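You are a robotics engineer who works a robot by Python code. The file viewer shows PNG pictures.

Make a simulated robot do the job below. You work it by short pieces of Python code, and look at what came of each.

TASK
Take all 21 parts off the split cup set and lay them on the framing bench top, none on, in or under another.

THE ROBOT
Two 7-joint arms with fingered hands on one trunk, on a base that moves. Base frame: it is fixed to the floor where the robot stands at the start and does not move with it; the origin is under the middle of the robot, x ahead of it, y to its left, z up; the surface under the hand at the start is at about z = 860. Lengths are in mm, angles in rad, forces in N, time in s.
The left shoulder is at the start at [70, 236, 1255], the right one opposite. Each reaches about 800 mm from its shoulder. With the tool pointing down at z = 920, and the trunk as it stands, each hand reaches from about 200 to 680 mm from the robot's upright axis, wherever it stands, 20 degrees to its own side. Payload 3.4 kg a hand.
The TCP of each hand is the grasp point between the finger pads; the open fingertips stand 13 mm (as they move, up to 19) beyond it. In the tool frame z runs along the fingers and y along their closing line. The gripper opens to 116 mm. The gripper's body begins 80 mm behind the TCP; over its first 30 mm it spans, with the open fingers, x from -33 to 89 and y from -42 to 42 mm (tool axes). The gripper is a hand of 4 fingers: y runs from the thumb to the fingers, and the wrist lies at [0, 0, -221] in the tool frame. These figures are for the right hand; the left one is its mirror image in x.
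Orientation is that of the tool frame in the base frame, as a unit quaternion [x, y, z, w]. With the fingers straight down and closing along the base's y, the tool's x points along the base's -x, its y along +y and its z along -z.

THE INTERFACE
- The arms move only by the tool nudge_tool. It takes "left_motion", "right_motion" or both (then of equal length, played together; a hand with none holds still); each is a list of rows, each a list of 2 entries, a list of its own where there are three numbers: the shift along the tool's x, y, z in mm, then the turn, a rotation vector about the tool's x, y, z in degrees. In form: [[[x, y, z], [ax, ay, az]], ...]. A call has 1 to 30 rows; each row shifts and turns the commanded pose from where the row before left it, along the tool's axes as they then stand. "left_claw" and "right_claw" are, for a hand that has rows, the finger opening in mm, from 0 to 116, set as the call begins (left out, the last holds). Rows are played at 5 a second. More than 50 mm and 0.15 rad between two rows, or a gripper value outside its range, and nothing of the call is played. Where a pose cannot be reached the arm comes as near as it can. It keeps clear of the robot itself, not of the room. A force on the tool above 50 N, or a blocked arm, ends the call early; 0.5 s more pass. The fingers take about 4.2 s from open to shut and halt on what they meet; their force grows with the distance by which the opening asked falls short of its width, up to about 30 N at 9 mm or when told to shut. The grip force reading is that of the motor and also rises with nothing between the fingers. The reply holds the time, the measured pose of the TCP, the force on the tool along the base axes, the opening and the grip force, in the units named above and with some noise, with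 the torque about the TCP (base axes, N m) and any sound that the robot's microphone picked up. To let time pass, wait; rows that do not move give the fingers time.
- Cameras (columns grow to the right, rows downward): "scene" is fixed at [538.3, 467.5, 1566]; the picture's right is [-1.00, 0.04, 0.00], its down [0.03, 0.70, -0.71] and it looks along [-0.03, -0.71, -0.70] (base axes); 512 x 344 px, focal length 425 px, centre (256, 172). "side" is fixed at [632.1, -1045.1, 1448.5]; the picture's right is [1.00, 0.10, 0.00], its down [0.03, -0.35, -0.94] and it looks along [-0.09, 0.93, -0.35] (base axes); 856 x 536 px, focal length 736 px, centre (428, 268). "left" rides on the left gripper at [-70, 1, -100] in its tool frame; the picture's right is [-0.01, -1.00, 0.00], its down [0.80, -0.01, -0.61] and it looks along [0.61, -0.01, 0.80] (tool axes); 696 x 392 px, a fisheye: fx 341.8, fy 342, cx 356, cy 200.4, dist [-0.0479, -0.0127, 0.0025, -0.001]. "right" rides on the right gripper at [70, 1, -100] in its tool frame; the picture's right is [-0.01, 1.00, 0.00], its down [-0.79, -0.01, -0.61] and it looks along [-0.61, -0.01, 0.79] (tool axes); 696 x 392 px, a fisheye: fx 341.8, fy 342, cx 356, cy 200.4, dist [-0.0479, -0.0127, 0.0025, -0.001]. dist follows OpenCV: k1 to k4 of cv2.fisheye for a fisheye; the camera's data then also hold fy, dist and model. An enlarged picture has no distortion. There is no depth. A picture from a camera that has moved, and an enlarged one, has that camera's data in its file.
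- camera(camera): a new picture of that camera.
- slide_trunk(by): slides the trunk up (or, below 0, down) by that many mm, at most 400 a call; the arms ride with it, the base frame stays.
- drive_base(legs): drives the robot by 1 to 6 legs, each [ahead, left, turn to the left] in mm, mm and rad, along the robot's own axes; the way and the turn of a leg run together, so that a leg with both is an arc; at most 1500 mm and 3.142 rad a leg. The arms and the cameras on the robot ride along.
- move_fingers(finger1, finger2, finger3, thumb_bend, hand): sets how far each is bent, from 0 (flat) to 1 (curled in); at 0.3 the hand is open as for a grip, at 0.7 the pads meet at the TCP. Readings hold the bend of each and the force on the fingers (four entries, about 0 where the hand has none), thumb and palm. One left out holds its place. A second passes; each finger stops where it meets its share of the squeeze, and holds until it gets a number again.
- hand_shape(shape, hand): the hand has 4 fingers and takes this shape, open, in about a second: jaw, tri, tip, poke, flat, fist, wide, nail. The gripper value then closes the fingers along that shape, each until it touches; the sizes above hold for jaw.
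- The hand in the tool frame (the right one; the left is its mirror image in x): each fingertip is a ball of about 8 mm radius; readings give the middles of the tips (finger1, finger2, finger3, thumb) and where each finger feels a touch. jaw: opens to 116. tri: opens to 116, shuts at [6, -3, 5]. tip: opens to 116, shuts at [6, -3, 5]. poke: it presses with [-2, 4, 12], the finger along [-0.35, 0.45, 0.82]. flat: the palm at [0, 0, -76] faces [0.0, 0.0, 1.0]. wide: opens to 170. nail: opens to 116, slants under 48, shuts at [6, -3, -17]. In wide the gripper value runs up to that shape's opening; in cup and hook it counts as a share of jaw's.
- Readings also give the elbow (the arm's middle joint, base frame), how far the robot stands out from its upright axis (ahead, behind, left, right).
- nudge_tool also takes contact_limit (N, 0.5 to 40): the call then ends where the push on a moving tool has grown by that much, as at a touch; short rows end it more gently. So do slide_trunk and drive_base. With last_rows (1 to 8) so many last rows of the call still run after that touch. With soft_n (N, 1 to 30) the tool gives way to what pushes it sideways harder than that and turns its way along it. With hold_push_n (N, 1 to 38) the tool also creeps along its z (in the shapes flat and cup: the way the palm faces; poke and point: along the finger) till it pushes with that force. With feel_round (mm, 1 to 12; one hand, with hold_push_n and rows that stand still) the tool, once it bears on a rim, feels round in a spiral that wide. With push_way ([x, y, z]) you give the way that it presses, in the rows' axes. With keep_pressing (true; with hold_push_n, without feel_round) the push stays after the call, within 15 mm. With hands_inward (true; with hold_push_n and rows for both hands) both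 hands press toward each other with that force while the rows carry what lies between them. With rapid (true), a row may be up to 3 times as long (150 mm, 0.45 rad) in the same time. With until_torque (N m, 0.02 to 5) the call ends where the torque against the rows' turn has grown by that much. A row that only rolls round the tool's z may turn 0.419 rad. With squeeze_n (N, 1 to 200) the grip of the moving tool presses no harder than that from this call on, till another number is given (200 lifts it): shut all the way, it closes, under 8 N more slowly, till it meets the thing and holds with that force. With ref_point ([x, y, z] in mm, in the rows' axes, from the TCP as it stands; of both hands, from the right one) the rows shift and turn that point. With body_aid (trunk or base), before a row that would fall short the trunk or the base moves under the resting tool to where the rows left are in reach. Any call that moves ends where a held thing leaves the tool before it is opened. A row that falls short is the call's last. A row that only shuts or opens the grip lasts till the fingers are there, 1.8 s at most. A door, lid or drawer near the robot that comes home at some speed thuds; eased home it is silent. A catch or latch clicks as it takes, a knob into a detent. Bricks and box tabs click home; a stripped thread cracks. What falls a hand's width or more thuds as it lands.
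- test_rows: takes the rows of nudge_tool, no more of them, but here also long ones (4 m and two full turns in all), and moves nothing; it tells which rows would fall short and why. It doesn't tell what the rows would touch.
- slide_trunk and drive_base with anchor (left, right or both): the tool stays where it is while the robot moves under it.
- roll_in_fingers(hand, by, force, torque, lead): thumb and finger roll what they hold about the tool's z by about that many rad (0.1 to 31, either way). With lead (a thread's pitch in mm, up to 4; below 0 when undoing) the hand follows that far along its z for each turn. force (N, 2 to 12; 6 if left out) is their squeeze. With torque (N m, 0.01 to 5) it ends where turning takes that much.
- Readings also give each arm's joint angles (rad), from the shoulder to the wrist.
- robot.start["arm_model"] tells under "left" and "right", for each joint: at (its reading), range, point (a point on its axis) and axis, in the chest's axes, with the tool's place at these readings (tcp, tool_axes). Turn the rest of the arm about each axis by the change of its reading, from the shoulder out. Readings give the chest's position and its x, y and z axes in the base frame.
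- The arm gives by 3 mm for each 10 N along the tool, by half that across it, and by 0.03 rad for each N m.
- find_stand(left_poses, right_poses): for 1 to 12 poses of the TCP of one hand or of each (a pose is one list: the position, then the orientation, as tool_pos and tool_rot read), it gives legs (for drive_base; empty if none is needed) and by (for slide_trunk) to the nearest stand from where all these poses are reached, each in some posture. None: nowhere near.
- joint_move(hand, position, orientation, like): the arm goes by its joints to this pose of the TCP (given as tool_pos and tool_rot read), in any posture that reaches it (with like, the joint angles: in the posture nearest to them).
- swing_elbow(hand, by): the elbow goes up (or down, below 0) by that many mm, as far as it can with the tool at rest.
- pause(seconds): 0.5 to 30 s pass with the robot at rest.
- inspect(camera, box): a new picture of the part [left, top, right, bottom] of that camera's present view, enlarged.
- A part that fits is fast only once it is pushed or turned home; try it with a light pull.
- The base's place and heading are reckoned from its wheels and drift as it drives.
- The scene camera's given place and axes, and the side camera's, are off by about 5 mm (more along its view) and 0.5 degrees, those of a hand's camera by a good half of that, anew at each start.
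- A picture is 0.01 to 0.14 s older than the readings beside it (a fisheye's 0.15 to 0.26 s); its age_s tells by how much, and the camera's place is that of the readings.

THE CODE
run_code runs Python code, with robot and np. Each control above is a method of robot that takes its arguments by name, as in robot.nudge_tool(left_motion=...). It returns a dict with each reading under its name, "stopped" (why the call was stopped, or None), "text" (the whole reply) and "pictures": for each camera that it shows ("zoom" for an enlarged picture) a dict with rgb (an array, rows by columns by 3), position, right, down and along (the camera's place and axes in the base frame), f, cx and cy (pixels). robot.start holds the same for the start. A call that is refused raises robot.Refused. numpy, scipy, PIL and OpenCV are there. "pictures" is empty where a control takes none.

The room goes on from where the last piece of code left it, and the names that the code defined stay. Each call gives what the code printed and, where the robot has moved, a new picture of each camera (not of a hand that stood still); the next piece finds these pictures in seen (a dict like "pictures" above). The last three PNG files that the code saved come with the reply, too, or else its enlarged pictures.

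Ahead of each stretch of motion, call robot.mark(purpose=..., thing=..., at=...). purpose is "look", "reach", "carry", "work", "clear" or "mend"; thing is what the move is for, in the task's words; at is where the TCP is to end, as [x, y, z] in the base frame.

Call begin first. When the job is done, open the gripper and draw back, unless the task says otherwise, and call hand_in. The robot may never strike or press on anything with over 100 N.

Request:
begin()

```text
The code runs in /workdir/runs/start0.
time_s: 0.0
left_tool_pos: [423.9, 154.4, 1176.0]
left_tool_rot: [0.0, 1.0, 0.0, 0.0]
left_contact_force: [-0.7, -0.8, 0.2]
left_ft_torque: [0.02, 0.0, -0.01]
left_opening: 115.8
left_grasp_force: 0.1
left_shape: jaw
left_bend: [0.3, 0.3, 0.3, 0.3]
left_finger forces: [0.0, 0.0, 0.1, 0.0, 0.0, 0.0]
left_fingertips: [[-19.0, 66.2, 4.8], [19.2, 65.2, 5.2], [18.4, -66.0, 5.0], [-18.6, -65.5, 5.0]]
left_joint angles: [1.775, 0.78, -1.354, 1.883, -1.316, 1.862, -0.414]
left_elbow: [277.2, 405.2, 1305.8]
right_tool_pos: [510.0, -254.6, 1190.7]
right_tool_rot: [0.0, 1.0, -0.001, -0.001]
right_contact_force: [-0.8, -0.7, -1.1]
right_ft_torque: [-0.02, 0.01, 0.01]
right_opening: 115.7
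right_grasp_force: 0.1
right_shape: jaw
right_bend: [0.3, 0.3, 0.3, 0.3]
right_finger forces: [0.0, 0.1, 0.1, 0.1, 0.0, 0.0]
right_fingertips: [[19.4, 65.6, 5.6], [-19.4, 65.4, 4.8], [-19.4, -66.5, 5.1], [18.6, -65.9, 5.1]]
right_joint angles: [1.758, 0.817, -1.337, 1.491, -1.468, 1.946, 2.278]
right_elbow: [272.0, -419.4, 1301.0]
trunk travel left (down, up): [-762.0, 178.0]
robot x, y, heading: [4.0, -0.5, 0.0]
stands out: [559.0, 263.0, 476.0, 487.0]
chest position: [2.9, -0.8, 1255.1]
chest axes: [[1.0, 0.0, -0.003], [0.0, 1.0, 0.0002], [0.003, -0.0002, 1.0]]
at 0 s; pictures: scene, right, left, side
```

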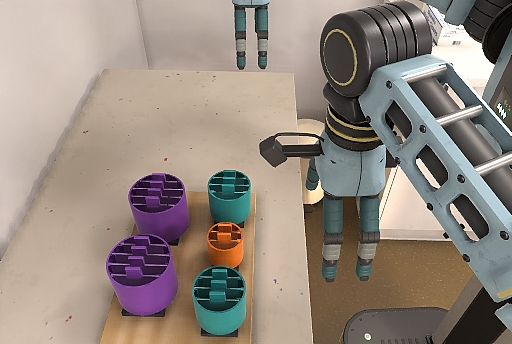

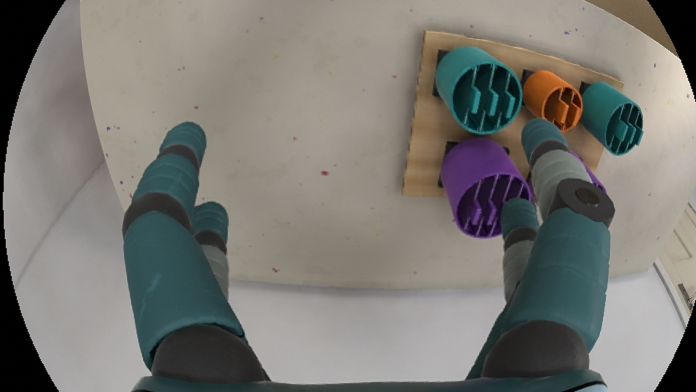

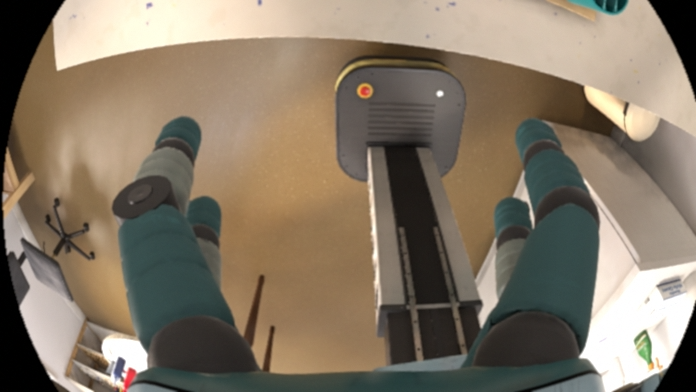

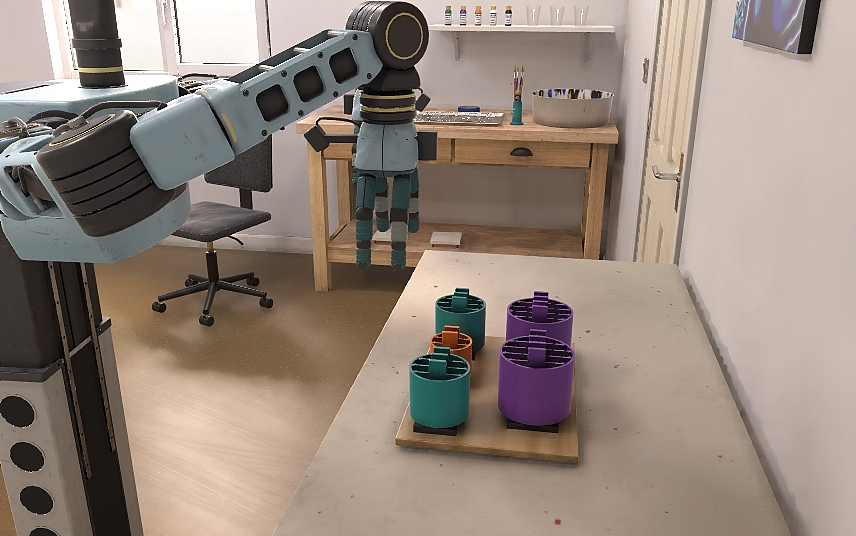

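```python
from PIL import Image
import json
print({k:(v if k not in('pictures','text') else '..') for k,v in robot.start.items()})
for n,p in robot.start['pictures'].items():
    print(n,{k:(v if k!='rgb' else v.shape) for k,v in p.items()})
a=robot.inspect(camera='scene',box=[90,155,270,344])
b=robot.inspect(camera='side',box=[385,275,595,475])
c=robot.inspect(camera='right',box=[390,20,660,250])
for n,r in zip('abc',(a,b,c)):
    p=r['pictures']['zoom']; print({k:(v if k!='rgb' else v.shape) for k,v in p.items()})
    Image.fromarray(p['rgb']).save(n+'.png')
```

```text
{'stopped': None, 'text': '..', 'time_s': 0.0, 'left_tool_pos': [423.9, 154.4, 1176.0], 'left_tool_rot': [0.0, 1.0, 0.0, 0.0], 'left_contact_force': [-0.7, -0.8, 0.2], 'left_ft_torque': [0.02, 0.0, -0.01], 'left_opening': 115.8, 'left_grasp_force': 0.1, 'left_shape': 'jaw', 'left_bend': [0.3, 0.3, 0.3, 0.3], 'left_finger forces': [0.0, 0.0, 0.1, 0.0, 0.0, 0.0], 'left_fingertips': [[-19.0, 66.2, 4.8], [19.2, 65.2, 5.2], [18.4, -66.0, 5.0], [-18.6, -65.5, 5.0]], 'left_joint angles': [1.775, 0.78, -1.354, 1.883, -1.316, 1.862, -0.414], 'left_elbow': [277.2, 405.2, 1305.8], 'right_tool_pos': [510.0, -254.6, 1190.7], 'right_tool_rot': [0.0, 1.0, -0.001, -0.001], 'right_contact_force': [-0.8, -0.7, -1.1], 'right_ft_torque': [-0.02, 0.01, 0.01], 'right_opening': 115.7, 'right_grasp_force': 0.1, 'right_shape': 'jaw', 'right_bend': [0.3, 0.3, 0.3, 0.3], 'right_finger forces': [0.0, 0.1, 0.1, 0.1, 0.0, 0.0], 'right_fingertips': [[19.4, 65.6, 5.6], [-19.4, 65.4, 4.8], [-19.4, -66.5, 5.1], [18.6, -65.9, 5.1]], 'right_joint angles': [1.758, 0.817, -1.337, 1.491, -1.468, 1.946, 2.278], 'right_elbow': [272.0, -419.4, 1301.0], 'trunk travel left (down, up)': [-762.0, 178.0], 'robot x, y, heading': [4.0, -0.5, 0.0], 'stands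 out': [559.0, 263.0, 476.0, 487.0], 'chest position': [2.9, -0.8, 1255.1], 'chest axes': [[1.0, 0.0, -0.003], [0.0, 1.0, 0.0002], [0.003, -0.0002, 1.0]], 'pictures': '..', 'arm_model': {'left': {'at': [1.77587, 0.77981, -1.35455, 1.88269, -1.31528, 1.86244, -0.41452], 'range': [[-1.15192, 2.96706], [-0.40143, 2.56563], [-2.56563, 2.56563], [0.03491, 2.51327], [-2.86234, 2.86234], [-2.00713, 2.00713], [-3.00197, 3.00197]], 'point': [[66.3, 169.5, 0.2], [66.3, 236.4, 0.2], [123.4, 294.1, 12.3], [274.6, 408.8, 50.4], [336.3, 336.7, 85.7], [415.6, 155.8, 145.5], [415.9, 155.8, 90.5]], 'axis': [[0.0, -1.0, 0.0002], [-0.2065, 0.0002, 0.9785], [-0.6958, -0.7031, -0.1467], [0.3493, -0.1528, -0.9245], [-0.3838, 0.8767, -0.29], [0.9153, 0.4027, 0.0058], [-0.0064, 0.0, 1.0]], 'slides': [False, False, False, False, False, False, False], 'tcp': [417.0, 155.8, -75.9], 'tool_axes': [[-1.0, 0.0, -0.0064], [0.0, 1.0, 0.0], [0.0064, 0.0, -1.0]]}, 'right': {'at': [1.75702, 0.81751, -1.33657, 1.49051, -1.46712, 1.94639, 2.27835], 'range': [[-1.15192, 2.96706], [-0.40143, 2.56563], [-2.56563, 2.56563], [0.03491, 2.51327], [-2.86234, 2.86234], [-2.00713, 2.00713], [-3.00197, 3.00197]], 'point': [[66.3, -168.9, 0.3], [66.3, -235.8, 0.3], [121.4, -295.6, 10.9], [268.7, -416.2, 45.9], [354.9, -379.8, 84.7], [500.4, -255.0, 161.2], [500.7, -255.0, 106.2]], 'axis': [[0.0, -1.0, 0.0002], [0.188, -0.0002, -0.9822], [0.6718, -0.7294, 0.1288], [-0.3491, -0.1585, 0.9236], [0.705, 0.6048, 0.3703], [-0.6501, 0.7598, -0.0033], [0.005, -0.0001, -1.0]], 'slides': [False, False, False, False, False, False, False], 'tcp': [501.5, -255.0, -60.3], 'tool_axes': [[-1.0, -0.0002, -0.005], [-0.0002, 1.0, -0.0001], [0.005, -0.0001, -1.0]]}}}
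scene {'position': array([ 538.3,  467.5, 1566. ]), 'right': array([-0.9991,  0.0435,  0.    ]), 'down': array([ 0.0306,  0.7028, -0.7107]), 'along': array([-0.0309, -0.71  , -0.7035]), 'f': 425.0, 'cx': 256.0, 'cy': 172.0, 'age_s': 0.093, 'rgb': (344, 512, 3)}
right {'position': array([ 440. , -254.7, 1292.4]), 'right': array([ 7.2e-03,  1.0e+00, -7.0e-04]), 'down': array([ 0.7954, -0.0054,  0.6061]), 'along': array([ 0.6061, -0.0049, -0.7955]), 'f': 341.8, 'cx': 356.0, 'cy': 200.4, 'fy': 342.0, 'dist': array([-0.0479, -0.0127,  0.0025, -0.001 ]), 'model': 'fisheye', 'age_s': 0.221, 'rgb': (392, 696, 3)}
left {'position': array([ 495. ,  156.2, 1276.1]), 'right': array([ 0.0081, -1.    , -0.0015]), 'down': array([-0.7955, -0.0072,  0.6059]), 'along': array([-0.6059, -0.0038, -0.7955]), 'f': 341.8, 'cx': 356.0, 'cy': 200.4, 'fy': 342.0, 'dist': array([-0.0479, -0.0127,  0.0025, -0.001 ]), 'model': 'fisheye', 'age_s': 0.188, 'rgb': (392, 696, 3)}
side {'position': array([  632.1, -1045.1,  1448.5]), 'right': array([0.9955, 0.0952, 0.    ]), 'down': array([ 0.0334, -0.349 , -0.9365]), 'along': array([-0.0892,  0.9323, -0.3505]), 'f': 736.3, 'cx': 428.0, 'cy': 268.0, 'age_s': 0.104, 'rgb': (536, 856, 3)}
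{'position': array([ 538.3,  467.5, 1566. ]), 'right': array([-0.9991,  0.0435,  0.    ]), 'down': array([ 0.0306,  0.7028, -0.7107]), 'along': array([-0.0309, -0.71  , -0.7035]), 'f': 773.6, 'cx': 394.3, 'cy': 30.9, 'age_s': 0.093, 'rgb': (344, 512, 3)}
{'position': array([  632.1, -1045.1,  1448.5]), 'right': array([0.9955, 0.0952, 0.    ]), 'down': array([ 0.0334, -0.349 , -0.9365]), 'along': array([-0.0892,  0.9323, -0.3505]), 'f': 1973.3, 'cx': 261.8, 'cy': -18.8, 'age_s': 0.104, 'rgb': (536, 856, 3)}
{'position': array([ 440. , -254.7, 1292.4]), 'right': array([ 7.2e-03,  1.0e+00, -7.0e-04]), 'down': array([ 0.7954, -0.0054,  0.6061]), 'along': array([ 0.6061, -0.0049, -0.7955]), 'f': 293.6, 'cx': 66.1, 'cy': 629.6, 'age_s': 0.221, 'rgb': (696, 696, 3)}
at 0 s; pictures: a.png, b.png, c.png
```

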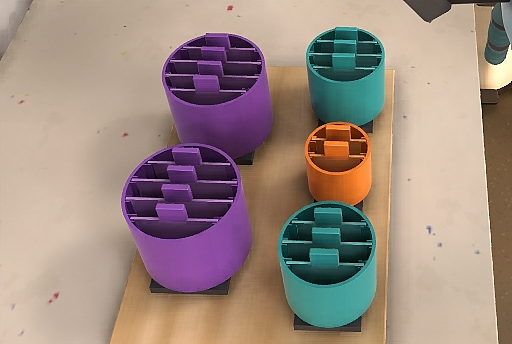

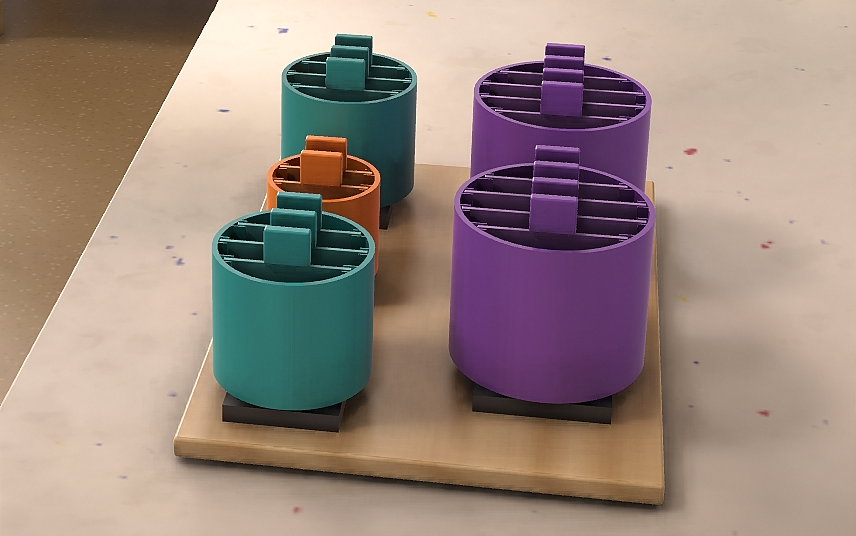

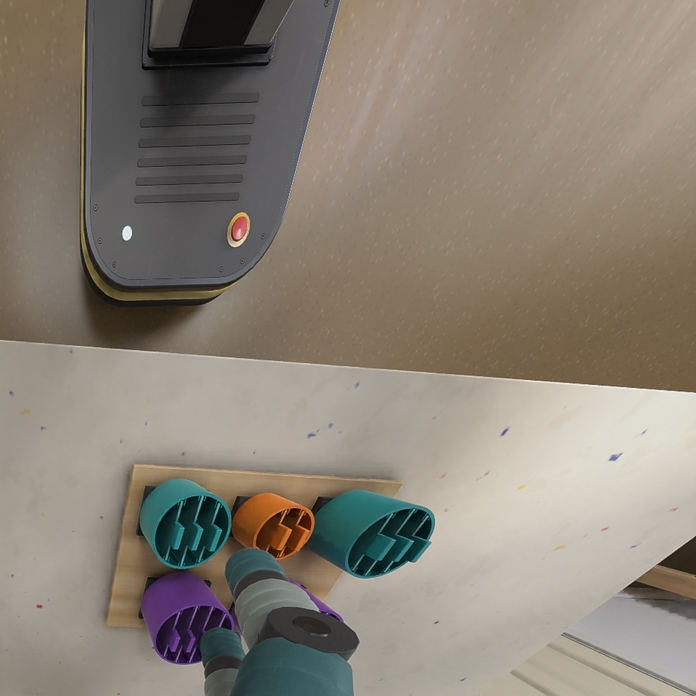

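```python
Z={}
def zoom(cam,box,name=None):
    r=robot.inspect(camera=cam,box=box); p=r['pictures']['zoom']
    if name: 
        Image.fromarray(p['rgb']).save(name+'.png'); Z[name]=p
    return p
for n,b in (('s1',[390,335,530,445]),('s2',[470,320,610,440]),('s3',[425,278,585,378])):
    p=zoom('side',b,n); print(n,p['f'],p['cx'],p['cy'],p['rgb'].shape)
```

```text
s1 3587.9 272.1 -326.5 (536, 856, 3)
s2 3288.9 -72.3 -232.3 (536, 856, 3)
s3 3939.3 16.1 -53.0 (536, 856, 3)
at 0 s; pictures: s1.png, s2.png, s3.png
```

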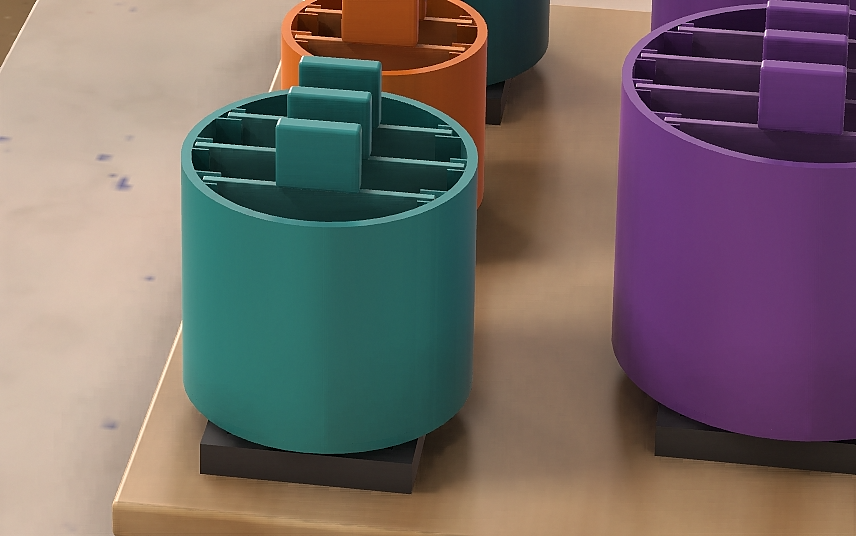

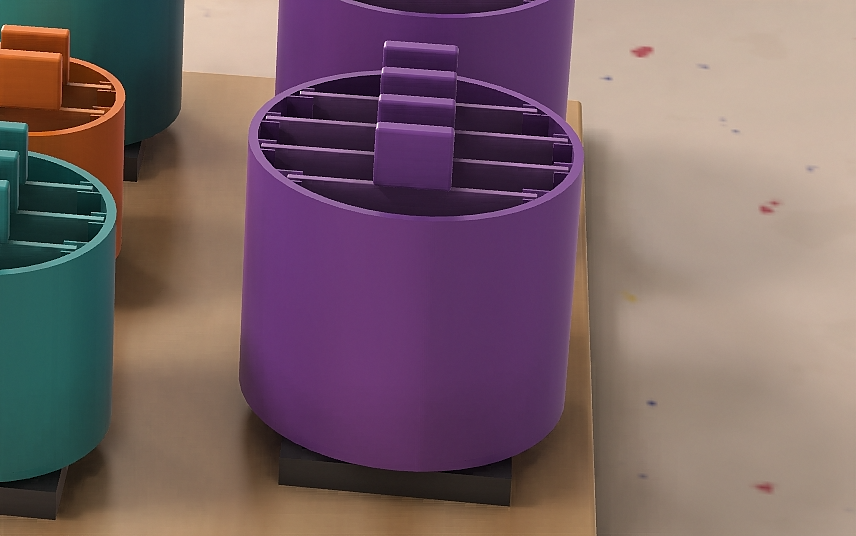

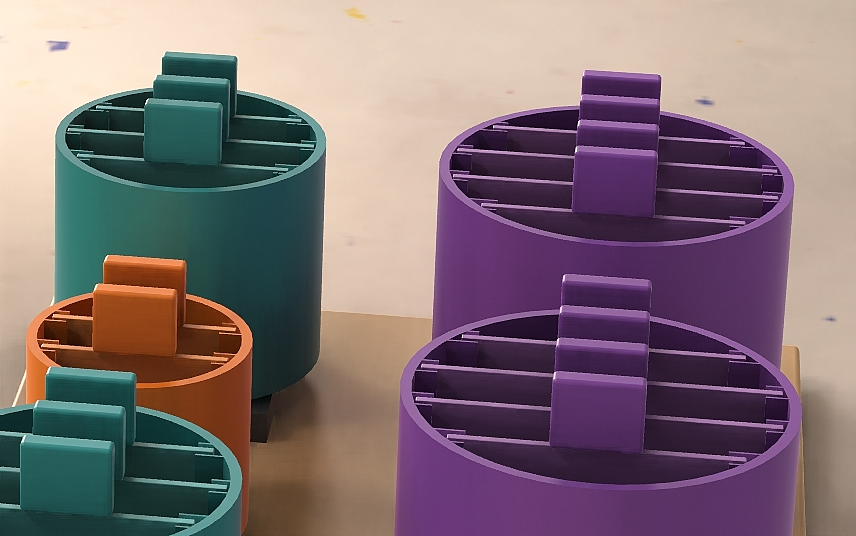

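```python
for n,b in (('c1',[120,165,260,235]),('c2',[100,225,190,320]),('c3',[180,215,260,340])):
    p=zoom('scene',b); Z[n]=p
    Image.fromarray(p['rgb']).resize((p['rgb'].shape[1]*2,p['rgb'].shape[0]*2),Image.LANCZOS).save(n+'.png')
    print(n,p['f'],p['cx'],p['cy'],p['rgb'].shape)
```

```text
c1 1554.3 497.4 69.6 (344, 512, 3)
c2 1539.0 657.9 -191.9 (344, 512, 3)
c3 1169.6 355.1 -118.3 (344, 512, 3)
at 0 s; pictures: c1.png, c2.png, c3.png
```

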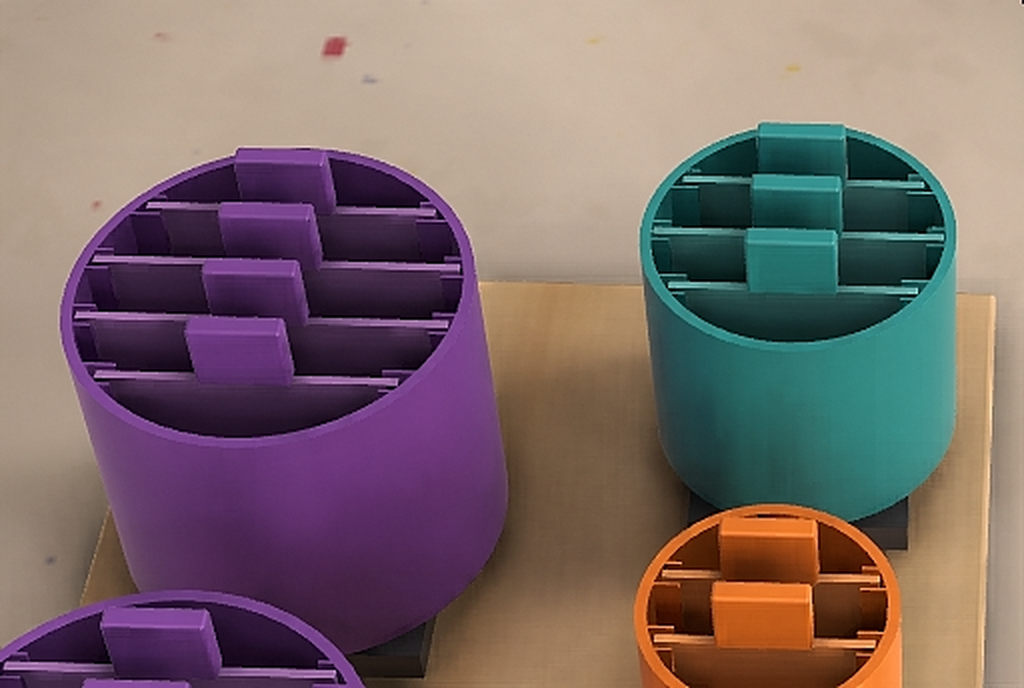

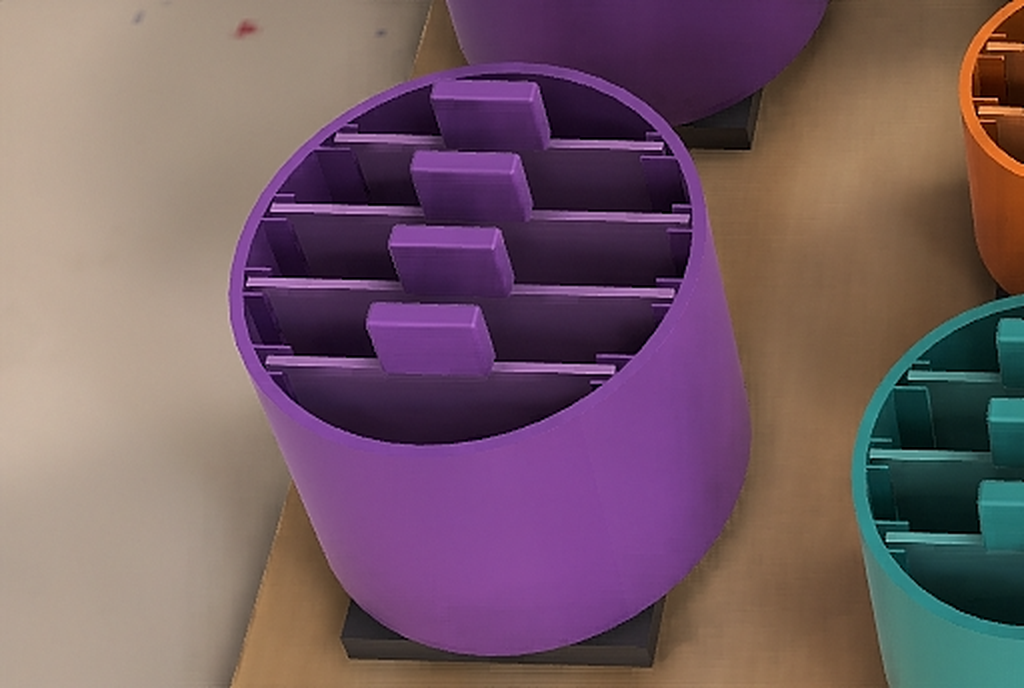

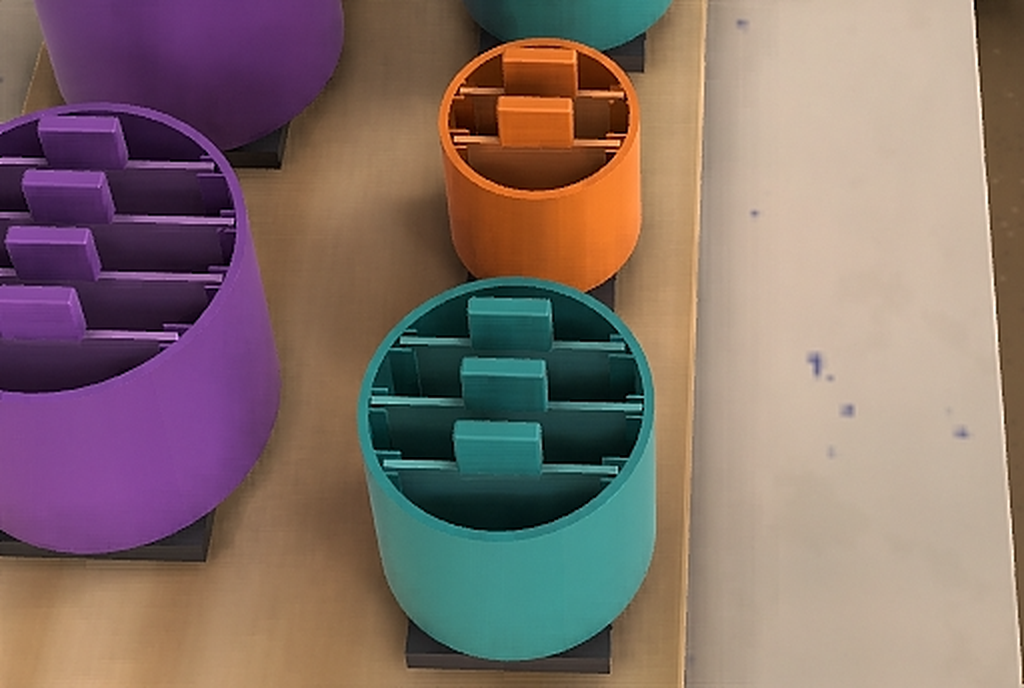

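```python
import cv2
def ray(p,u,v):
    if p.get('model')=='fisheye':
        K=np.array([[p['f'],0,p['cx']],[0,p['fy'],p['cy']],[0,0,1]])
        x,y=cv2.fisheye.undistortPoints(np.array([[[u,v]]],float),K,np.array(p['dist'],float))[0,0]
    else:
        x=(u-p['cx'])/p['f']; y=(v-p['cy'])/p['f']
    d=np.array(p['along'])+x*np.array(p['right'])+y*np.array(p['down'])
    return np.array(p['position'],float),d/np.linalg.norm(d)
def tri(rays):
    A=np.zeros((3,3));b=np.zeros(3)
    for o,d in rays:
        M=np.eye(3)-np.outer(d,d);A+=M;b+=M@o
    X=np.linalg.solve(A,b)
    return X,[round(float(np.linalg.norm(np.cross(X-o,d))),1) for o,d in rays]
def onz(p,u,v,z):
    o,d=ray(p,u,v); return o+d*(z-o[2])/d[2]
def proj(p,X):
    X=np.atleast_2d(X)-np.array(p['position'])
    c=np.stack([X@np.array(p['right']),X@np.array(p['down']),X@np.array(p['along'])],1)
    if p.get('model')=='fisheye':
        r=np.hypot(c[:,0],c[:,1]); th=np.arctan2(r,c[:,2]); k=p['dist']
        td=th*(1+k[0]*th**2+k[1]*th**4+k[2]*th**6+k[3]*th**8)
        return np.stack([p['cx']+p['f']*td*c[:,0]/r,p['cy']+p['fy']*td*c[:,1]/r],1)
    return np.stack([p['cx']+p['f']*c[:,0]/c[:,2],p['cy']+p['f']*c[:,1]/c[:,2]],1)
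side={'T2':[(183,102),(191,78),(200,55)],'O':[(135,287),(145,258)],'T1':[(67,439),(78,404),(91,371)],
'P2':[(616,149),(618,123),(620,97),(622,73)],'P1':[(599,376),(602,342),(604,309),(607,277)]}
sc={'P1':('c1',[(282,154),(267,209),(251,266),(235,324)]),'T1':('c1',[(802,128),(797,180),(792,235)]),'O':('c1',[(768,522),(762,589)]),
'P2':('c2',[(485,87),(466,158),(446,232),(425,310)]),'T2':('c3',[(510,303),(504,364),(498,427)])}
np.set_printoptions(precision=1,suppress=True,linewidth=150)
TAB0={}
for k in side:
    TAB0[k]=[]
    for a,b in zip(side[k],sc[k][1]):
        X,e=tri([ray(Z['s3'],*a),ray(Z[sc[k][0]],b[0]/2,b[1]/2)]); print(k,X,e); TAB0[k].append(X)
S=robot.start['pictures']
# tab corners
print('tab', tri([ray(Z['s1'],277,122),ray(Z['c1'],845/2,128/2)]),tri([ray(Z['s1'],362,126),ray(Z['c1'],759/2,127/2)]))
print('tabbottom/divider ends', tri([ray(Z['s1'],203,179),ray(Z['c1'],923/2,184/2)]),tri([ray(Z['s1'],434,197),ray(Z['c1'],683/2,177/2)]))
print('mid div', tri([ray(Z['s1'],196,144),ray(Z['c1'],944/2,236/2)]),tri([ray(Z['s1'],463,164),ray(Z['c1'],654/2,229/2)]))
print('board corner', tri([ray(Z['s1'],114,505),ray(Z['c1'],995/2,295/2)]))
print('bench', [onz(S['scene'],*uv,860) for uv in ((105,69),(294,72),(312,343),(0,290))])
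print('bench', [onz(S['side'],*uv,860) for uv in ((425,251),(678,265),(790,535),(274,535))])
print('board', [onz(S['side'],*uv,875) for uv in ((396,438),(578,456),(575,341))])
```

```text
T2 [578.2  89.8 972.2] [2.3, 2.3]
T2 [579.6 109.8 972.1] [2.3, 2.3]
T2 [581.2 129.7 972. ] [2.0, 2.0]
O [570.8 -14.7 957.5] [2.7, 2.7]
O [572.2   5.7 957.3] [2.6, 2.6]
T1 [ 561.6 -138.5  972.3] [3.0, 3.0]
T1 [ 562.8 -118.7  972.4] [3.0, 3.0]
T1 [564.4 -98.6 972.1] [2.7, 2.7]
P2 [708.9  30.6 987.7] [2.6, 2.6]
P2 [710.3  50.3 987.7] [2.6, 2.6]
P2 [711.8  70.2 987.9] [2.5, 2.5]
P2 [713.3  90.1 987.7] [2.4, 2.4]
P1 [ 697.8 -118.4  987.6] [2.7, 2.7]
P1 [699.3 -98.4 987.6] [2.7, 2.7]
P1 [700.8 -78.2 987.6] [2.8, 2.8]
P1 [702.3 -58.4 987.8] [2.6, 2.6]
tab (array([ 549.8, -138.8,  971.7]), [3.0, 3.0]) (array([ 573.7, -139.5,  972.1]), [2.6, 2.6])
tabbottom/divider ends (array([ 528.6, -136.8,  951.1]), [3.3, 3.3]) (array([ 595.2, -141.4,  951.7]), [3.3, 3.3])
mid div (array([ 523.8, -116.4,  951.4]), [2.9, 2.9]) (array([ 602.5, -121.5,  952. ]), [3.3, 3.3])
board corner (array([ 506.8, -173.6,  864.5]), [3.6, 3.6])
bench [array([ 959.1, -722.9,  860. ]), array([ 370.5, -679.8,  860. ]), array([431.1, 166.8, 860. ]), array([992.4,  43.4, 860. ])]
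bench [array([463.8, 636.9, 860. ]), array([1054.2,  594.8,  860. ]), array([ 983.7, -318.1,  860. ]), array([ 388.8, -375. ,  860. ])]
board [array([ 505.9, -187.4,  875. ]), array([ 750.9, -206.1,  875. ]), array([778.1, 140.7, 875. ])]
at 0 s; pictures: none, as the robot has not moved
```

```python
from scipy.spatial.transform import Rotation as Rot
print('white lamp',tri([ray(S['left'],440,93),ray(S['scene'],367,336)]))
X,_=tri([ray(S['left'],440,93),ray(S['scene'],367,336)])
for z in (X[2],150,60): print('base front',z,onz(S['left'],400,58,z),onz(S['scene'],342,338,z))
p=zoom('side',[230,230,480,536],'u1')
p=zoom('scene',[280,60,470,344],'u2')
p=zoom('side',[330,130,440,280],'u3')
q=Rot.from_matrix(np.array([[0,1,0],[1,0,0],[0,0,-1.]])).as_quat().tolist()
print(robot.find_stand(right_poses=[[700,-60,980]+q,[700,-60,1085]+q,[740,-300,870]+q,[700,-550,870]+q,[460,-300,870]+q])['text'])
```

```text
white lamp (array([ 152.5, -114. ,  242.3]), [6.7, 6.7])
base front 242.25243720568764 [256.1  21.  242.3] [ 240.  -108.2  242.3]
base front 150 [234.8   9.  150. ] [ 219.2 -148.3  150. ]
base front 60 [214.   -2.8  60. ] [ 198.9 -187.5   60. ]
legs: [[75.0, -150.0, 0.0], [0.0, 0.0, 1.047]]
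by: 0.0
at 0 s; pictures: scene, side, u1.png, u2.png, u3.png
```

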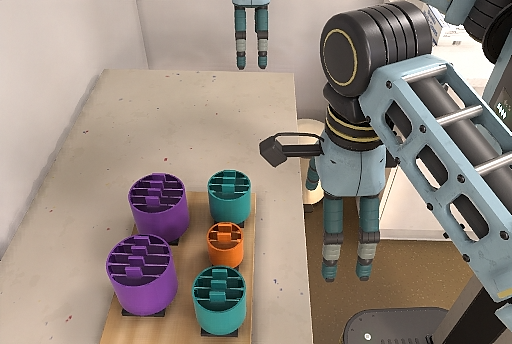

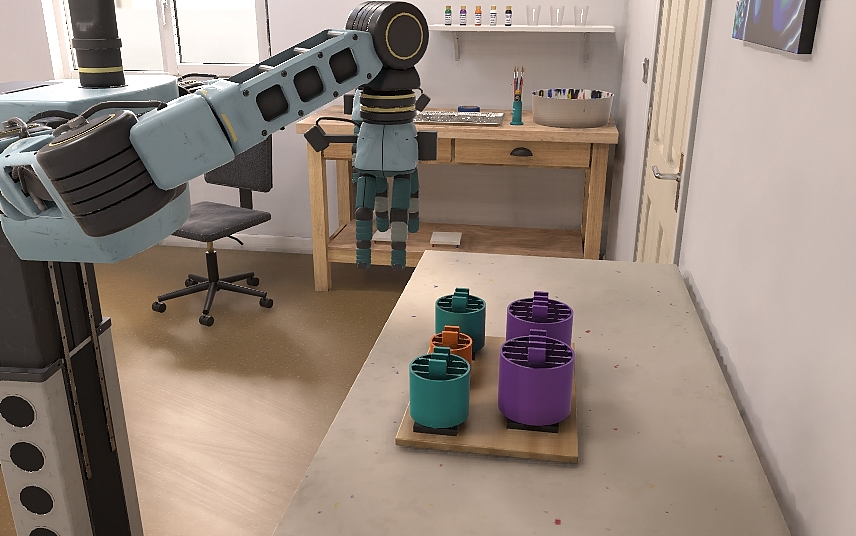

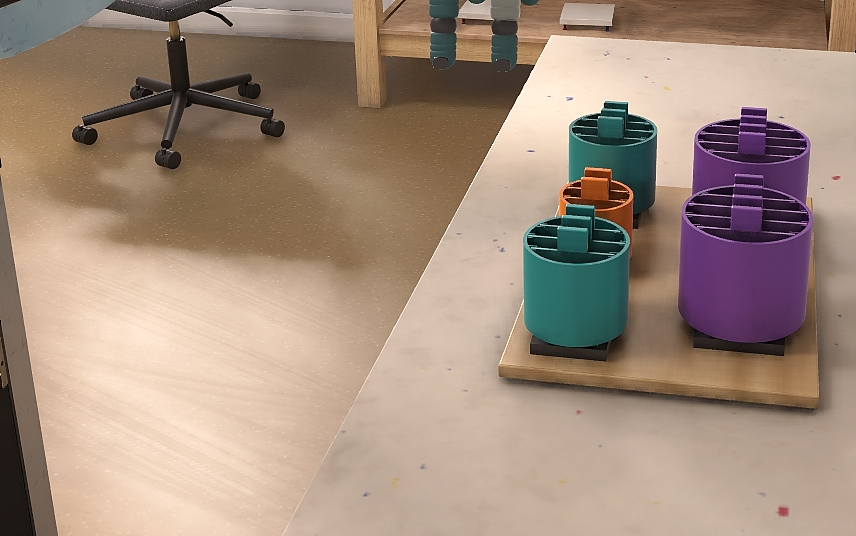

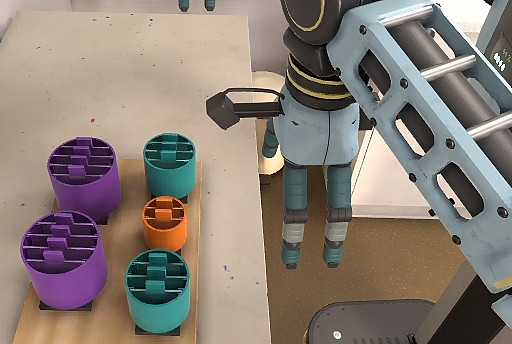

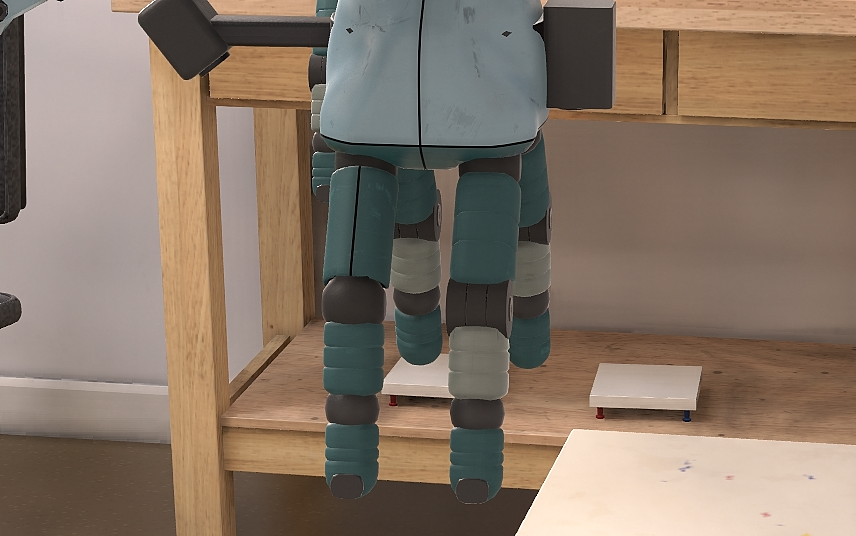

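```python
p=zoom('side',[290,60,470,200],'u1')
p=zoom('scene',[250,100,420,300],'u2')
AM=robot.start['arm_model']
from scipy.optimize import least_squares
def fk(h,q,full=False):
    m=AM[h]; Rm=np.eye(3); t=np.zeros(3); pts=[]
    for i in range(7):
        a=np.array(m['axis'][i]); a=a/np.linalg.norm(a); P=np.array(m['point'][i])
        pts.append(Rm@P+t)
        Ri=Rot.from_rotvec(a*(q[i]-m['at'][i])).as_matrix()
        t=t+Rm@(P-Ri@P); Rm=Rm@Ri
    A=np.array(m['tool_axes']).T
    if full: return Rm@np.array(m['tcp'])+t,Rm@A,pts
    return Rm@np.array(m['tcp'])+t,Rm@A
def ik(h,pos,Rm,chest,q0):
    rg=np.array(AM[h]['range']); q0=np.clip(q0,rg[:,0]+.06,rg[:,1]-.06)
    def f(q):
        p,R=fk(h,q)
        return np.r_[(p+chest-pos),200*Rot.from_matrix(Rm@R.T).as_rotvec(),0.5*(q-q0)]
    s=least_squares(f,q0,bounds=(rg[:,0]+.05,rg[:,1]-.05),max_nfev=60)
    return s.x,np.linalg.norm(s.fun[:6])
R0=np.diag([-1.,1,-1])
def Rz(d): return Rot.from_euler('z',d,degrees=True).as_matrix()
def Rx(d): return Rot.from_euler('x',d,degrees=True).as_matrix()
def Ry(d): return Rot.from_euler('y',d,degrees=True).as_matrix()
np.set_printoptions(precision=2)
chest=np.array([123,0,1255.])
for h,s in (('right',-1),('left',1)):
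  for yaw in (86,-94):
    q=np.array(AM[h]['at'])
    for a in np.linspace(0,1,6):
        q,e=ik(h,np.array([580,s*130,1050]),Rz(yaw*a)@R0,chest,q)
    print(h,yaw,q,round(e,1))
    for pos in ([570,0,950],[710,s*50,980],[710,s*50,1080]):
        q2,e=ik(h,np.array(pos),Rz(yaw)@R0,chest,q); print('   ',pos,q2,round(e,1))
```

```text
right 86 [ 1.52  0.69 -1.46  1.8  -1.59  1.66  1.17] 0.0
    [570, 0, 950] [ 1.36  0.27 -1.59  1.53 -1.77  1.49  1.34] 0.0
    [710, -50, 980] [ 1.45  0.07 -1.53  0.78 -1.67  1.51  0.78] 0.0
    [710, -50, 1080] [ 1.61  0.07 -1.47  0.79 -1.61  1.68  0.79] 0.0
right -94 [ 0.23 -0.09  0.07  2.11 -2.81  1.96  2.95] 146.4
    [570, 0, 950] [ 0.31 -0.23 -0.07  1.69 -2.81  1.94  2.95] 154.9
    [710, -50, 980] [ 1.4  -0.19 -0.14  0.08 -2.81  1.54  2.95] 107.0
    [710, -50, 1080] [ 1.59 -0.21 -0.17  0.08 -2.81  1.73  2.95] 113.0
left 86 [ 1.57  0.69 -1.53  1.8  -1.56  1.62  1.04] 0.0
    [570, 0, 950] [ 1.41  0.27 -1.64  1.53 -1.72  1.46  1.21] 0.0
    [710, 50, 980] [ 1.47  0.07 -1.59  0.78 -1.62  1.49  0.64] 0.0
    [710, 50, 1080] [ 1.64  0.07 -1.52  0.79 -1.56  1.66  0.65] 0.0
left -94 [ 1.56  0.69 -1.52  1.8  -1.56  1.62 -2.11] 0.0
    [570, 0, 950] [ 1.4   0.27 -1.63  1.53 -1.73  1.46 -1.93] 0.0
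    [710, 50, 980] [ 1.47  0.07 -1.58  0.78 -1.63  1.49 -2.5 ] 0.0
    [710, 50, 1080] [ 1.63  0.07 -1.52  0.79 -1.57  1.66 -2.49] 0.0
at 0 s; pictures: u1.png, u2.png
```

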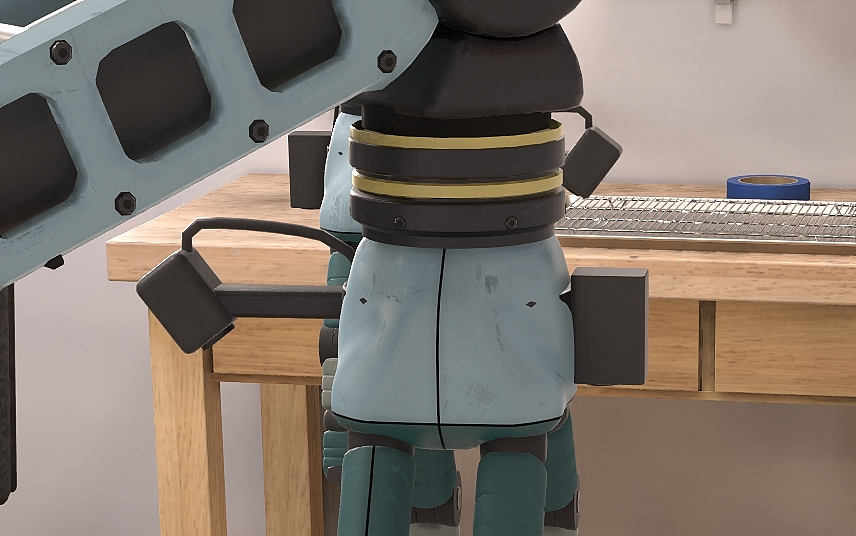

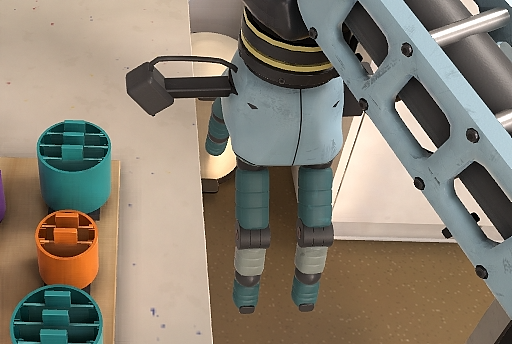

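```python
cal0={'side':zoom('side',[330,200,440,280]),'sceneR':zoom('scene',[215,20,295,80]),'sceneL':zoom('scene',[295,160,385,295])}
robot.mark(purpose='reach',thing='split cup set',at=[630,-255,1190])
r=robot.drive_base(legs=[[120,0,0]])
print(r['text'])
r=robot.hand_shape(shape='tip',hand='right')
print(r['text'])
p=zoom('side',[400,110,560,290],'u1')
```

```text
time_s: 1.8
left_tool_pos: [544.2, 155.5, 1176.1]
left_tool_rot: [0.001, 1.0, 0.001, -0.001]
left_contact_force: [0.5, 0.1, -0.5]
left_ft_torque: [0.0, 0.02, 0.0]
left_opening: 115.8
left_grasp_force: 0.1
left_shape: jaw
left_bend: [0.3, 0.3, 0.3, 0.3]
left_finger forces: [0.0, 0.1, 0.0, 0.1, 0.0, 0.1]
left_fingertips: [[-19.0, 66.2, 4.8], [19.2, 65.2, 5.2], [18.4, -66.0, 5.0], [-18.6, -65.5, 5.0]]
left_joint angles: [1.775, 0.78, -1.354, 1.881, -1.314, 1.864, -0.415]
left_elbow: [397.7, 407.9, 1303.2]
right_tool_pos: [629.3, -256.2, 1190.3]
right_tool_rot: [0.0, 1.0, -0.001, -0.002]
right_contact_force: [-0.1, -0.5, -0.2]
right_ft_torque: [0.01, 0.01, 0.02]
right_opening: 115.7
right_grasp_force: 0.1
right_shape: jaw
right_bend: [0.3, 0.3, 0.3, 0.3]
right_finger forces: [0.1, 0.0, 0.1, 0.0, 0.1, 0.1]
right_fingertips: [[19.4, 65.6, 5.6], [-19.4, 65.4, 4.8], [-19.4, -66.5, 5.1], [18.6, -65.9, 5.1]]
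right_joint angles: [1.756, 0.815, -1.337, 1.489, -1.466, 1.948, 2.278]
right_elbow: [391.8, -416.9, 1301.5]
trunk travel left (down, up): [-762.0, 178.0]
robot x, y, heading: [116.6, -2.1, -0.002]
stands out: [561.0, 263.0, 476.0, 487.0]
chest position: [124.7, 0.5, 1255.0]
chest axes: [[1.0, -0.0017, -0.0041], [0.0017, 1.0, 0.0003], [0.0041, -0.0003, 1.0]]
time_s: 2.7
left_tool_pos: [542.9, 154.3, 1177.0]
left_tool_rot: [0.001, 1.0, 0.0, 0.0]
left_contact_force: [-0.1, 0.5, 0.0]
left_ft_torque: [0.02, -0.03, 0.01]
left_opening: 115.8
left_grasp_force: 0.1
left_shape: jaw
left_bend: [0.3, 0.3, 0.3, 0.3]
left_finger forces: [0.0, 0.0, 0.0, 0.1, 0.1, 0.1]
left_fingertips: [[-19.0, 66.2, 4.8], [19.2, 65.2, 5.2], [18.4, -66.0, 5.0], [-18.6, -65.5, 5.0]]
left_joint angles: [1.775, 0.78, -1.354, 1.883, -1.314, 1.864, -0.414]
left_elbow: [399.2, 409.8, 1307.6]
right_tool_pos: [627.5, -256.0, 1191.4]
right_tool_rot: [0.0, 1.0, -0.001, -0.001]
right_contact_force: [-0.1, 0.2, -0.2]
right_ft_torque: [-0.01, -0.02, -0.01]
right_opening: 115.7
right_grasp_force: 0.1
right_shape: tip
right_bend: [0.3, 0.3, 0.3, 0.3]
right_finger forces: [0.0, 0.0, 0.0, 0.1, 0.0, 0.0]
right_fingertips: [[19.4, 65.6, 5.6], [-19.4, 65.4, 4.8], [-19.4, -66.5, 5.1], [18.6, -65.9, 5.1]]
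right_joint angles: [1.758, 0.817, -1.337, 1.491, -1.466, 1.948, 2.279]
right_elbow: [388.5, -417.5, 1299.7]
trunk travel left (down, up): [-762.0, 178.0]
robot x, y, heading: [116.6, -2.1, -0.002]
stands out: [559.0, 263.0, 476.0, 487.0]
chest position: [122.6, -0.3, 1253.9]
chest axes: [[1.0, -0.0017, -0.0028], [0.0017, 1.0, 0.0002], [0.0028, -0.0002, 1.0]]
at 3 s; pictures: scene, right, left, side, u1.png
```

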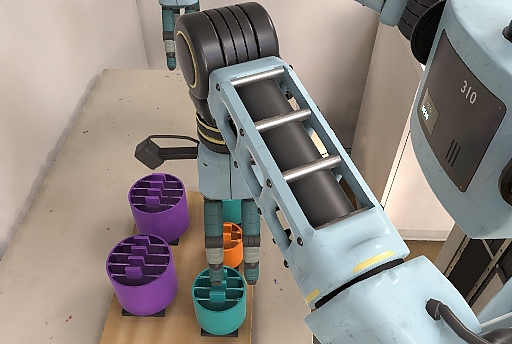

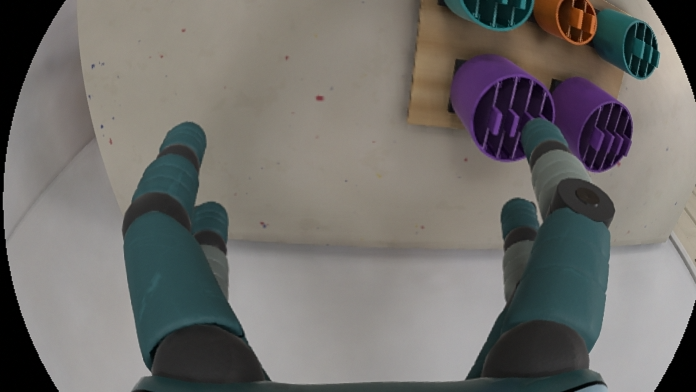

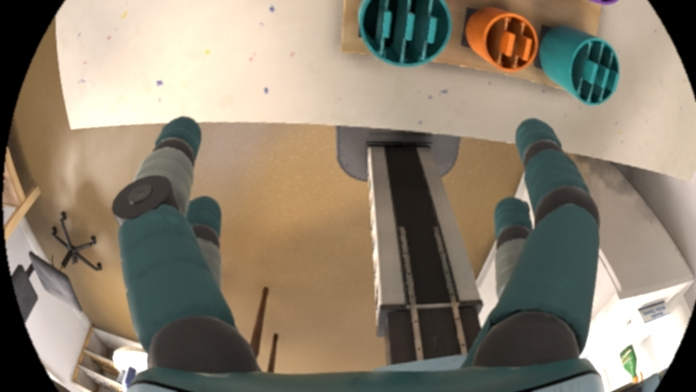

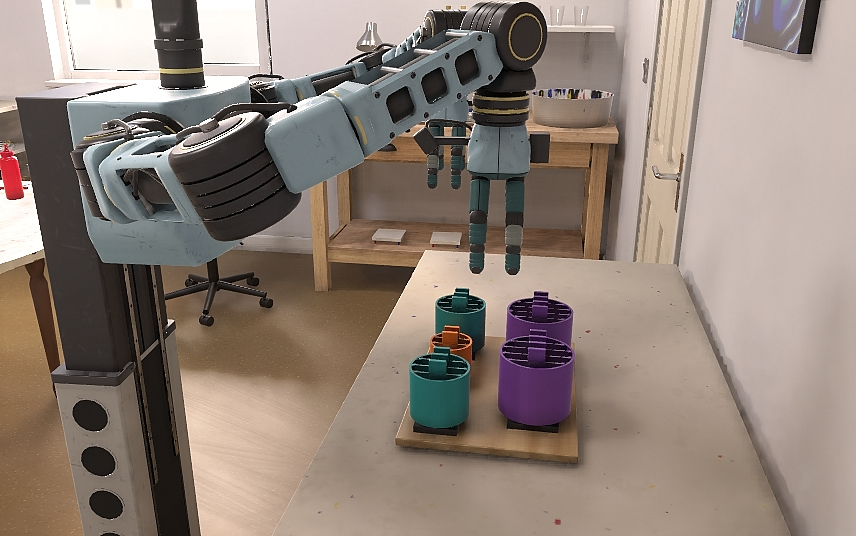

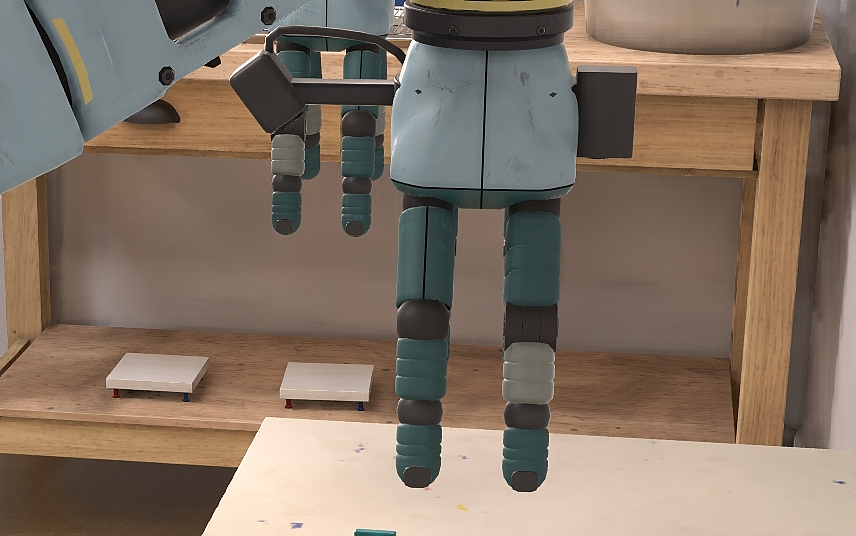

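```python
np.set_printoptions(precision=1,suppress=True,linewidth=160)
last=r
YAW=-4.2
def pose(h,r=None):
    r=r or last
    return np.array(r[h+'_tool_pos'],float),Rot.from_quat(r[h+'_tool_rot']).as_matrix()
CMD={h:(pose(h)[0],R0.copy()) for h in('left','right')}
def rows_of(start,wps):
    p,R=start; rows=[]
    for p2,R2 in wps:
        rows.append([(R.T@(np.array(p2)-p)).tolist(),Rot.from_matrix(R.T@R2).as_rotvec(degrees=True).tolist()]); p,R=np.array(p2,float),R2
    return rows
def slerp(Ra,Rb,s): return Ra@Rot.from_rotvec(s*Rot.from_matrix(Ra.T@Rb).as_rotvec()).as_matrix()
def sample(fn,vmax=42,wmax=0.135,v0=0.35,v1=0.25,acc=0.3):
    """fn(s)->(p,R), s in 0..1; eased sampling within the row limits"""
    ss=np.linspace(0,1,301); P=[fn(s) for s in ss]
    c=np.r_[0,np.cumsum([max(np.linalg.norm(b[0]-a[0])/vmax,Rot.from_matrix(a[1].T@b[1]).magnitude()/wmax,1e-9) for a,b in zip(P,P[1:])])]
    L=c[-1]; v=np.minimum(1,np.minimum(np.sqrt(v0**2+2*acc*c),np.sqrt(v1**2+2*acc*(L-c))))
    t=np.r_[0,np.cumsum(np.diff(c)/(0.5*(v[1:]+v[:-1])))]
    n=max(1,int(np.ceil(t[-1])))
    return [fn(np.interp(x,t,ss)) for x in np.linspace(0,t[-1],n+1)[1:]]
def line(a,b,**k): return sample(lambda s:(a[0]+(np.array(b[0])-a[0])*s,slerp(a[1],b[1],s)),**k)
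def show(h,r=None):
    r=r or last
    print('t',r['time_s'],'stop',r['stopped'],'pos',r[h+'_tool_pos'],'err',pose(h,r)[0]-CMD[h][0],'aerr',Rot.from_matrix(pose(h,r)[1]@CMD[h][1].T).as_rotvec(degrees=True),'F',r[h+'_contact_force'],'open',r[h+'_opening'],'grip',r[h+'_grasp_force'],r[h+'_finger forces'])
    ex=[l for l in r['text'].split('\n') if not l.startswith(('left_','right_','time_s','trunk travel','robot x','stands out','chest '))or 'touch' in l]
    if ex: print('   ',ex)
def play(h,wps,claw=None,quiet=False,**kw):
    global last
    a={h+'_motion':rows_of(CMD[h],wps)}
    if claw is not None: a[h+'_claw']=claw
    last=robot.nudge_tool(**a,**kw)
    CMD[h]=(np.array(wps[-1][0],float),wps[-1][1])
    if not quiet or last['stopped']: show(h)
    if last['stopped']: CMD[h]=pose(h)
    return last
RP=Rz(90+YAW)@R0
tgt=TAB0['T1'][0]+np.array([0,0,40])-RP@np.array([8,-2,0])
robot.mark(purpose='reach',thing='teal divider',at=(tgt-[0,0,44]).tolist())
r=play('right',line(CMD['right'],(tgt,RP)),claw=42)
print(r['right_fingertips'],r['right_joint angles'],r['chest position'])
p=zoom('side',[385,270,505,400],'u1')
```

```text
t 6.5 stop None pos [558.3, -130.2, 1013.7] err [-1.9  0.2  1.4] aerr [-0.1  0.2 -0. ] F [0.9, 0.0, 0.1] open 41.9 grip 0.0 [0.0, 0.1, 0.0, 0.0, 0.1, 0.0]
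    ["right joints allow a turn about the tool's z of: [1.745, -4.189]"]
[[18.8, 28.5, 3.8], [-18.7, 29.6, 3.1], [-19.3, -29.6, 4.1], [19.4, -28.1, 4.5]] [1.477, 0.73, -1.524, 1.899, -1.641, 1.581, 1.239] [122.7, 0.1, 1253.8]
at 6 s; pictures: scene, right, side, u1.png
```

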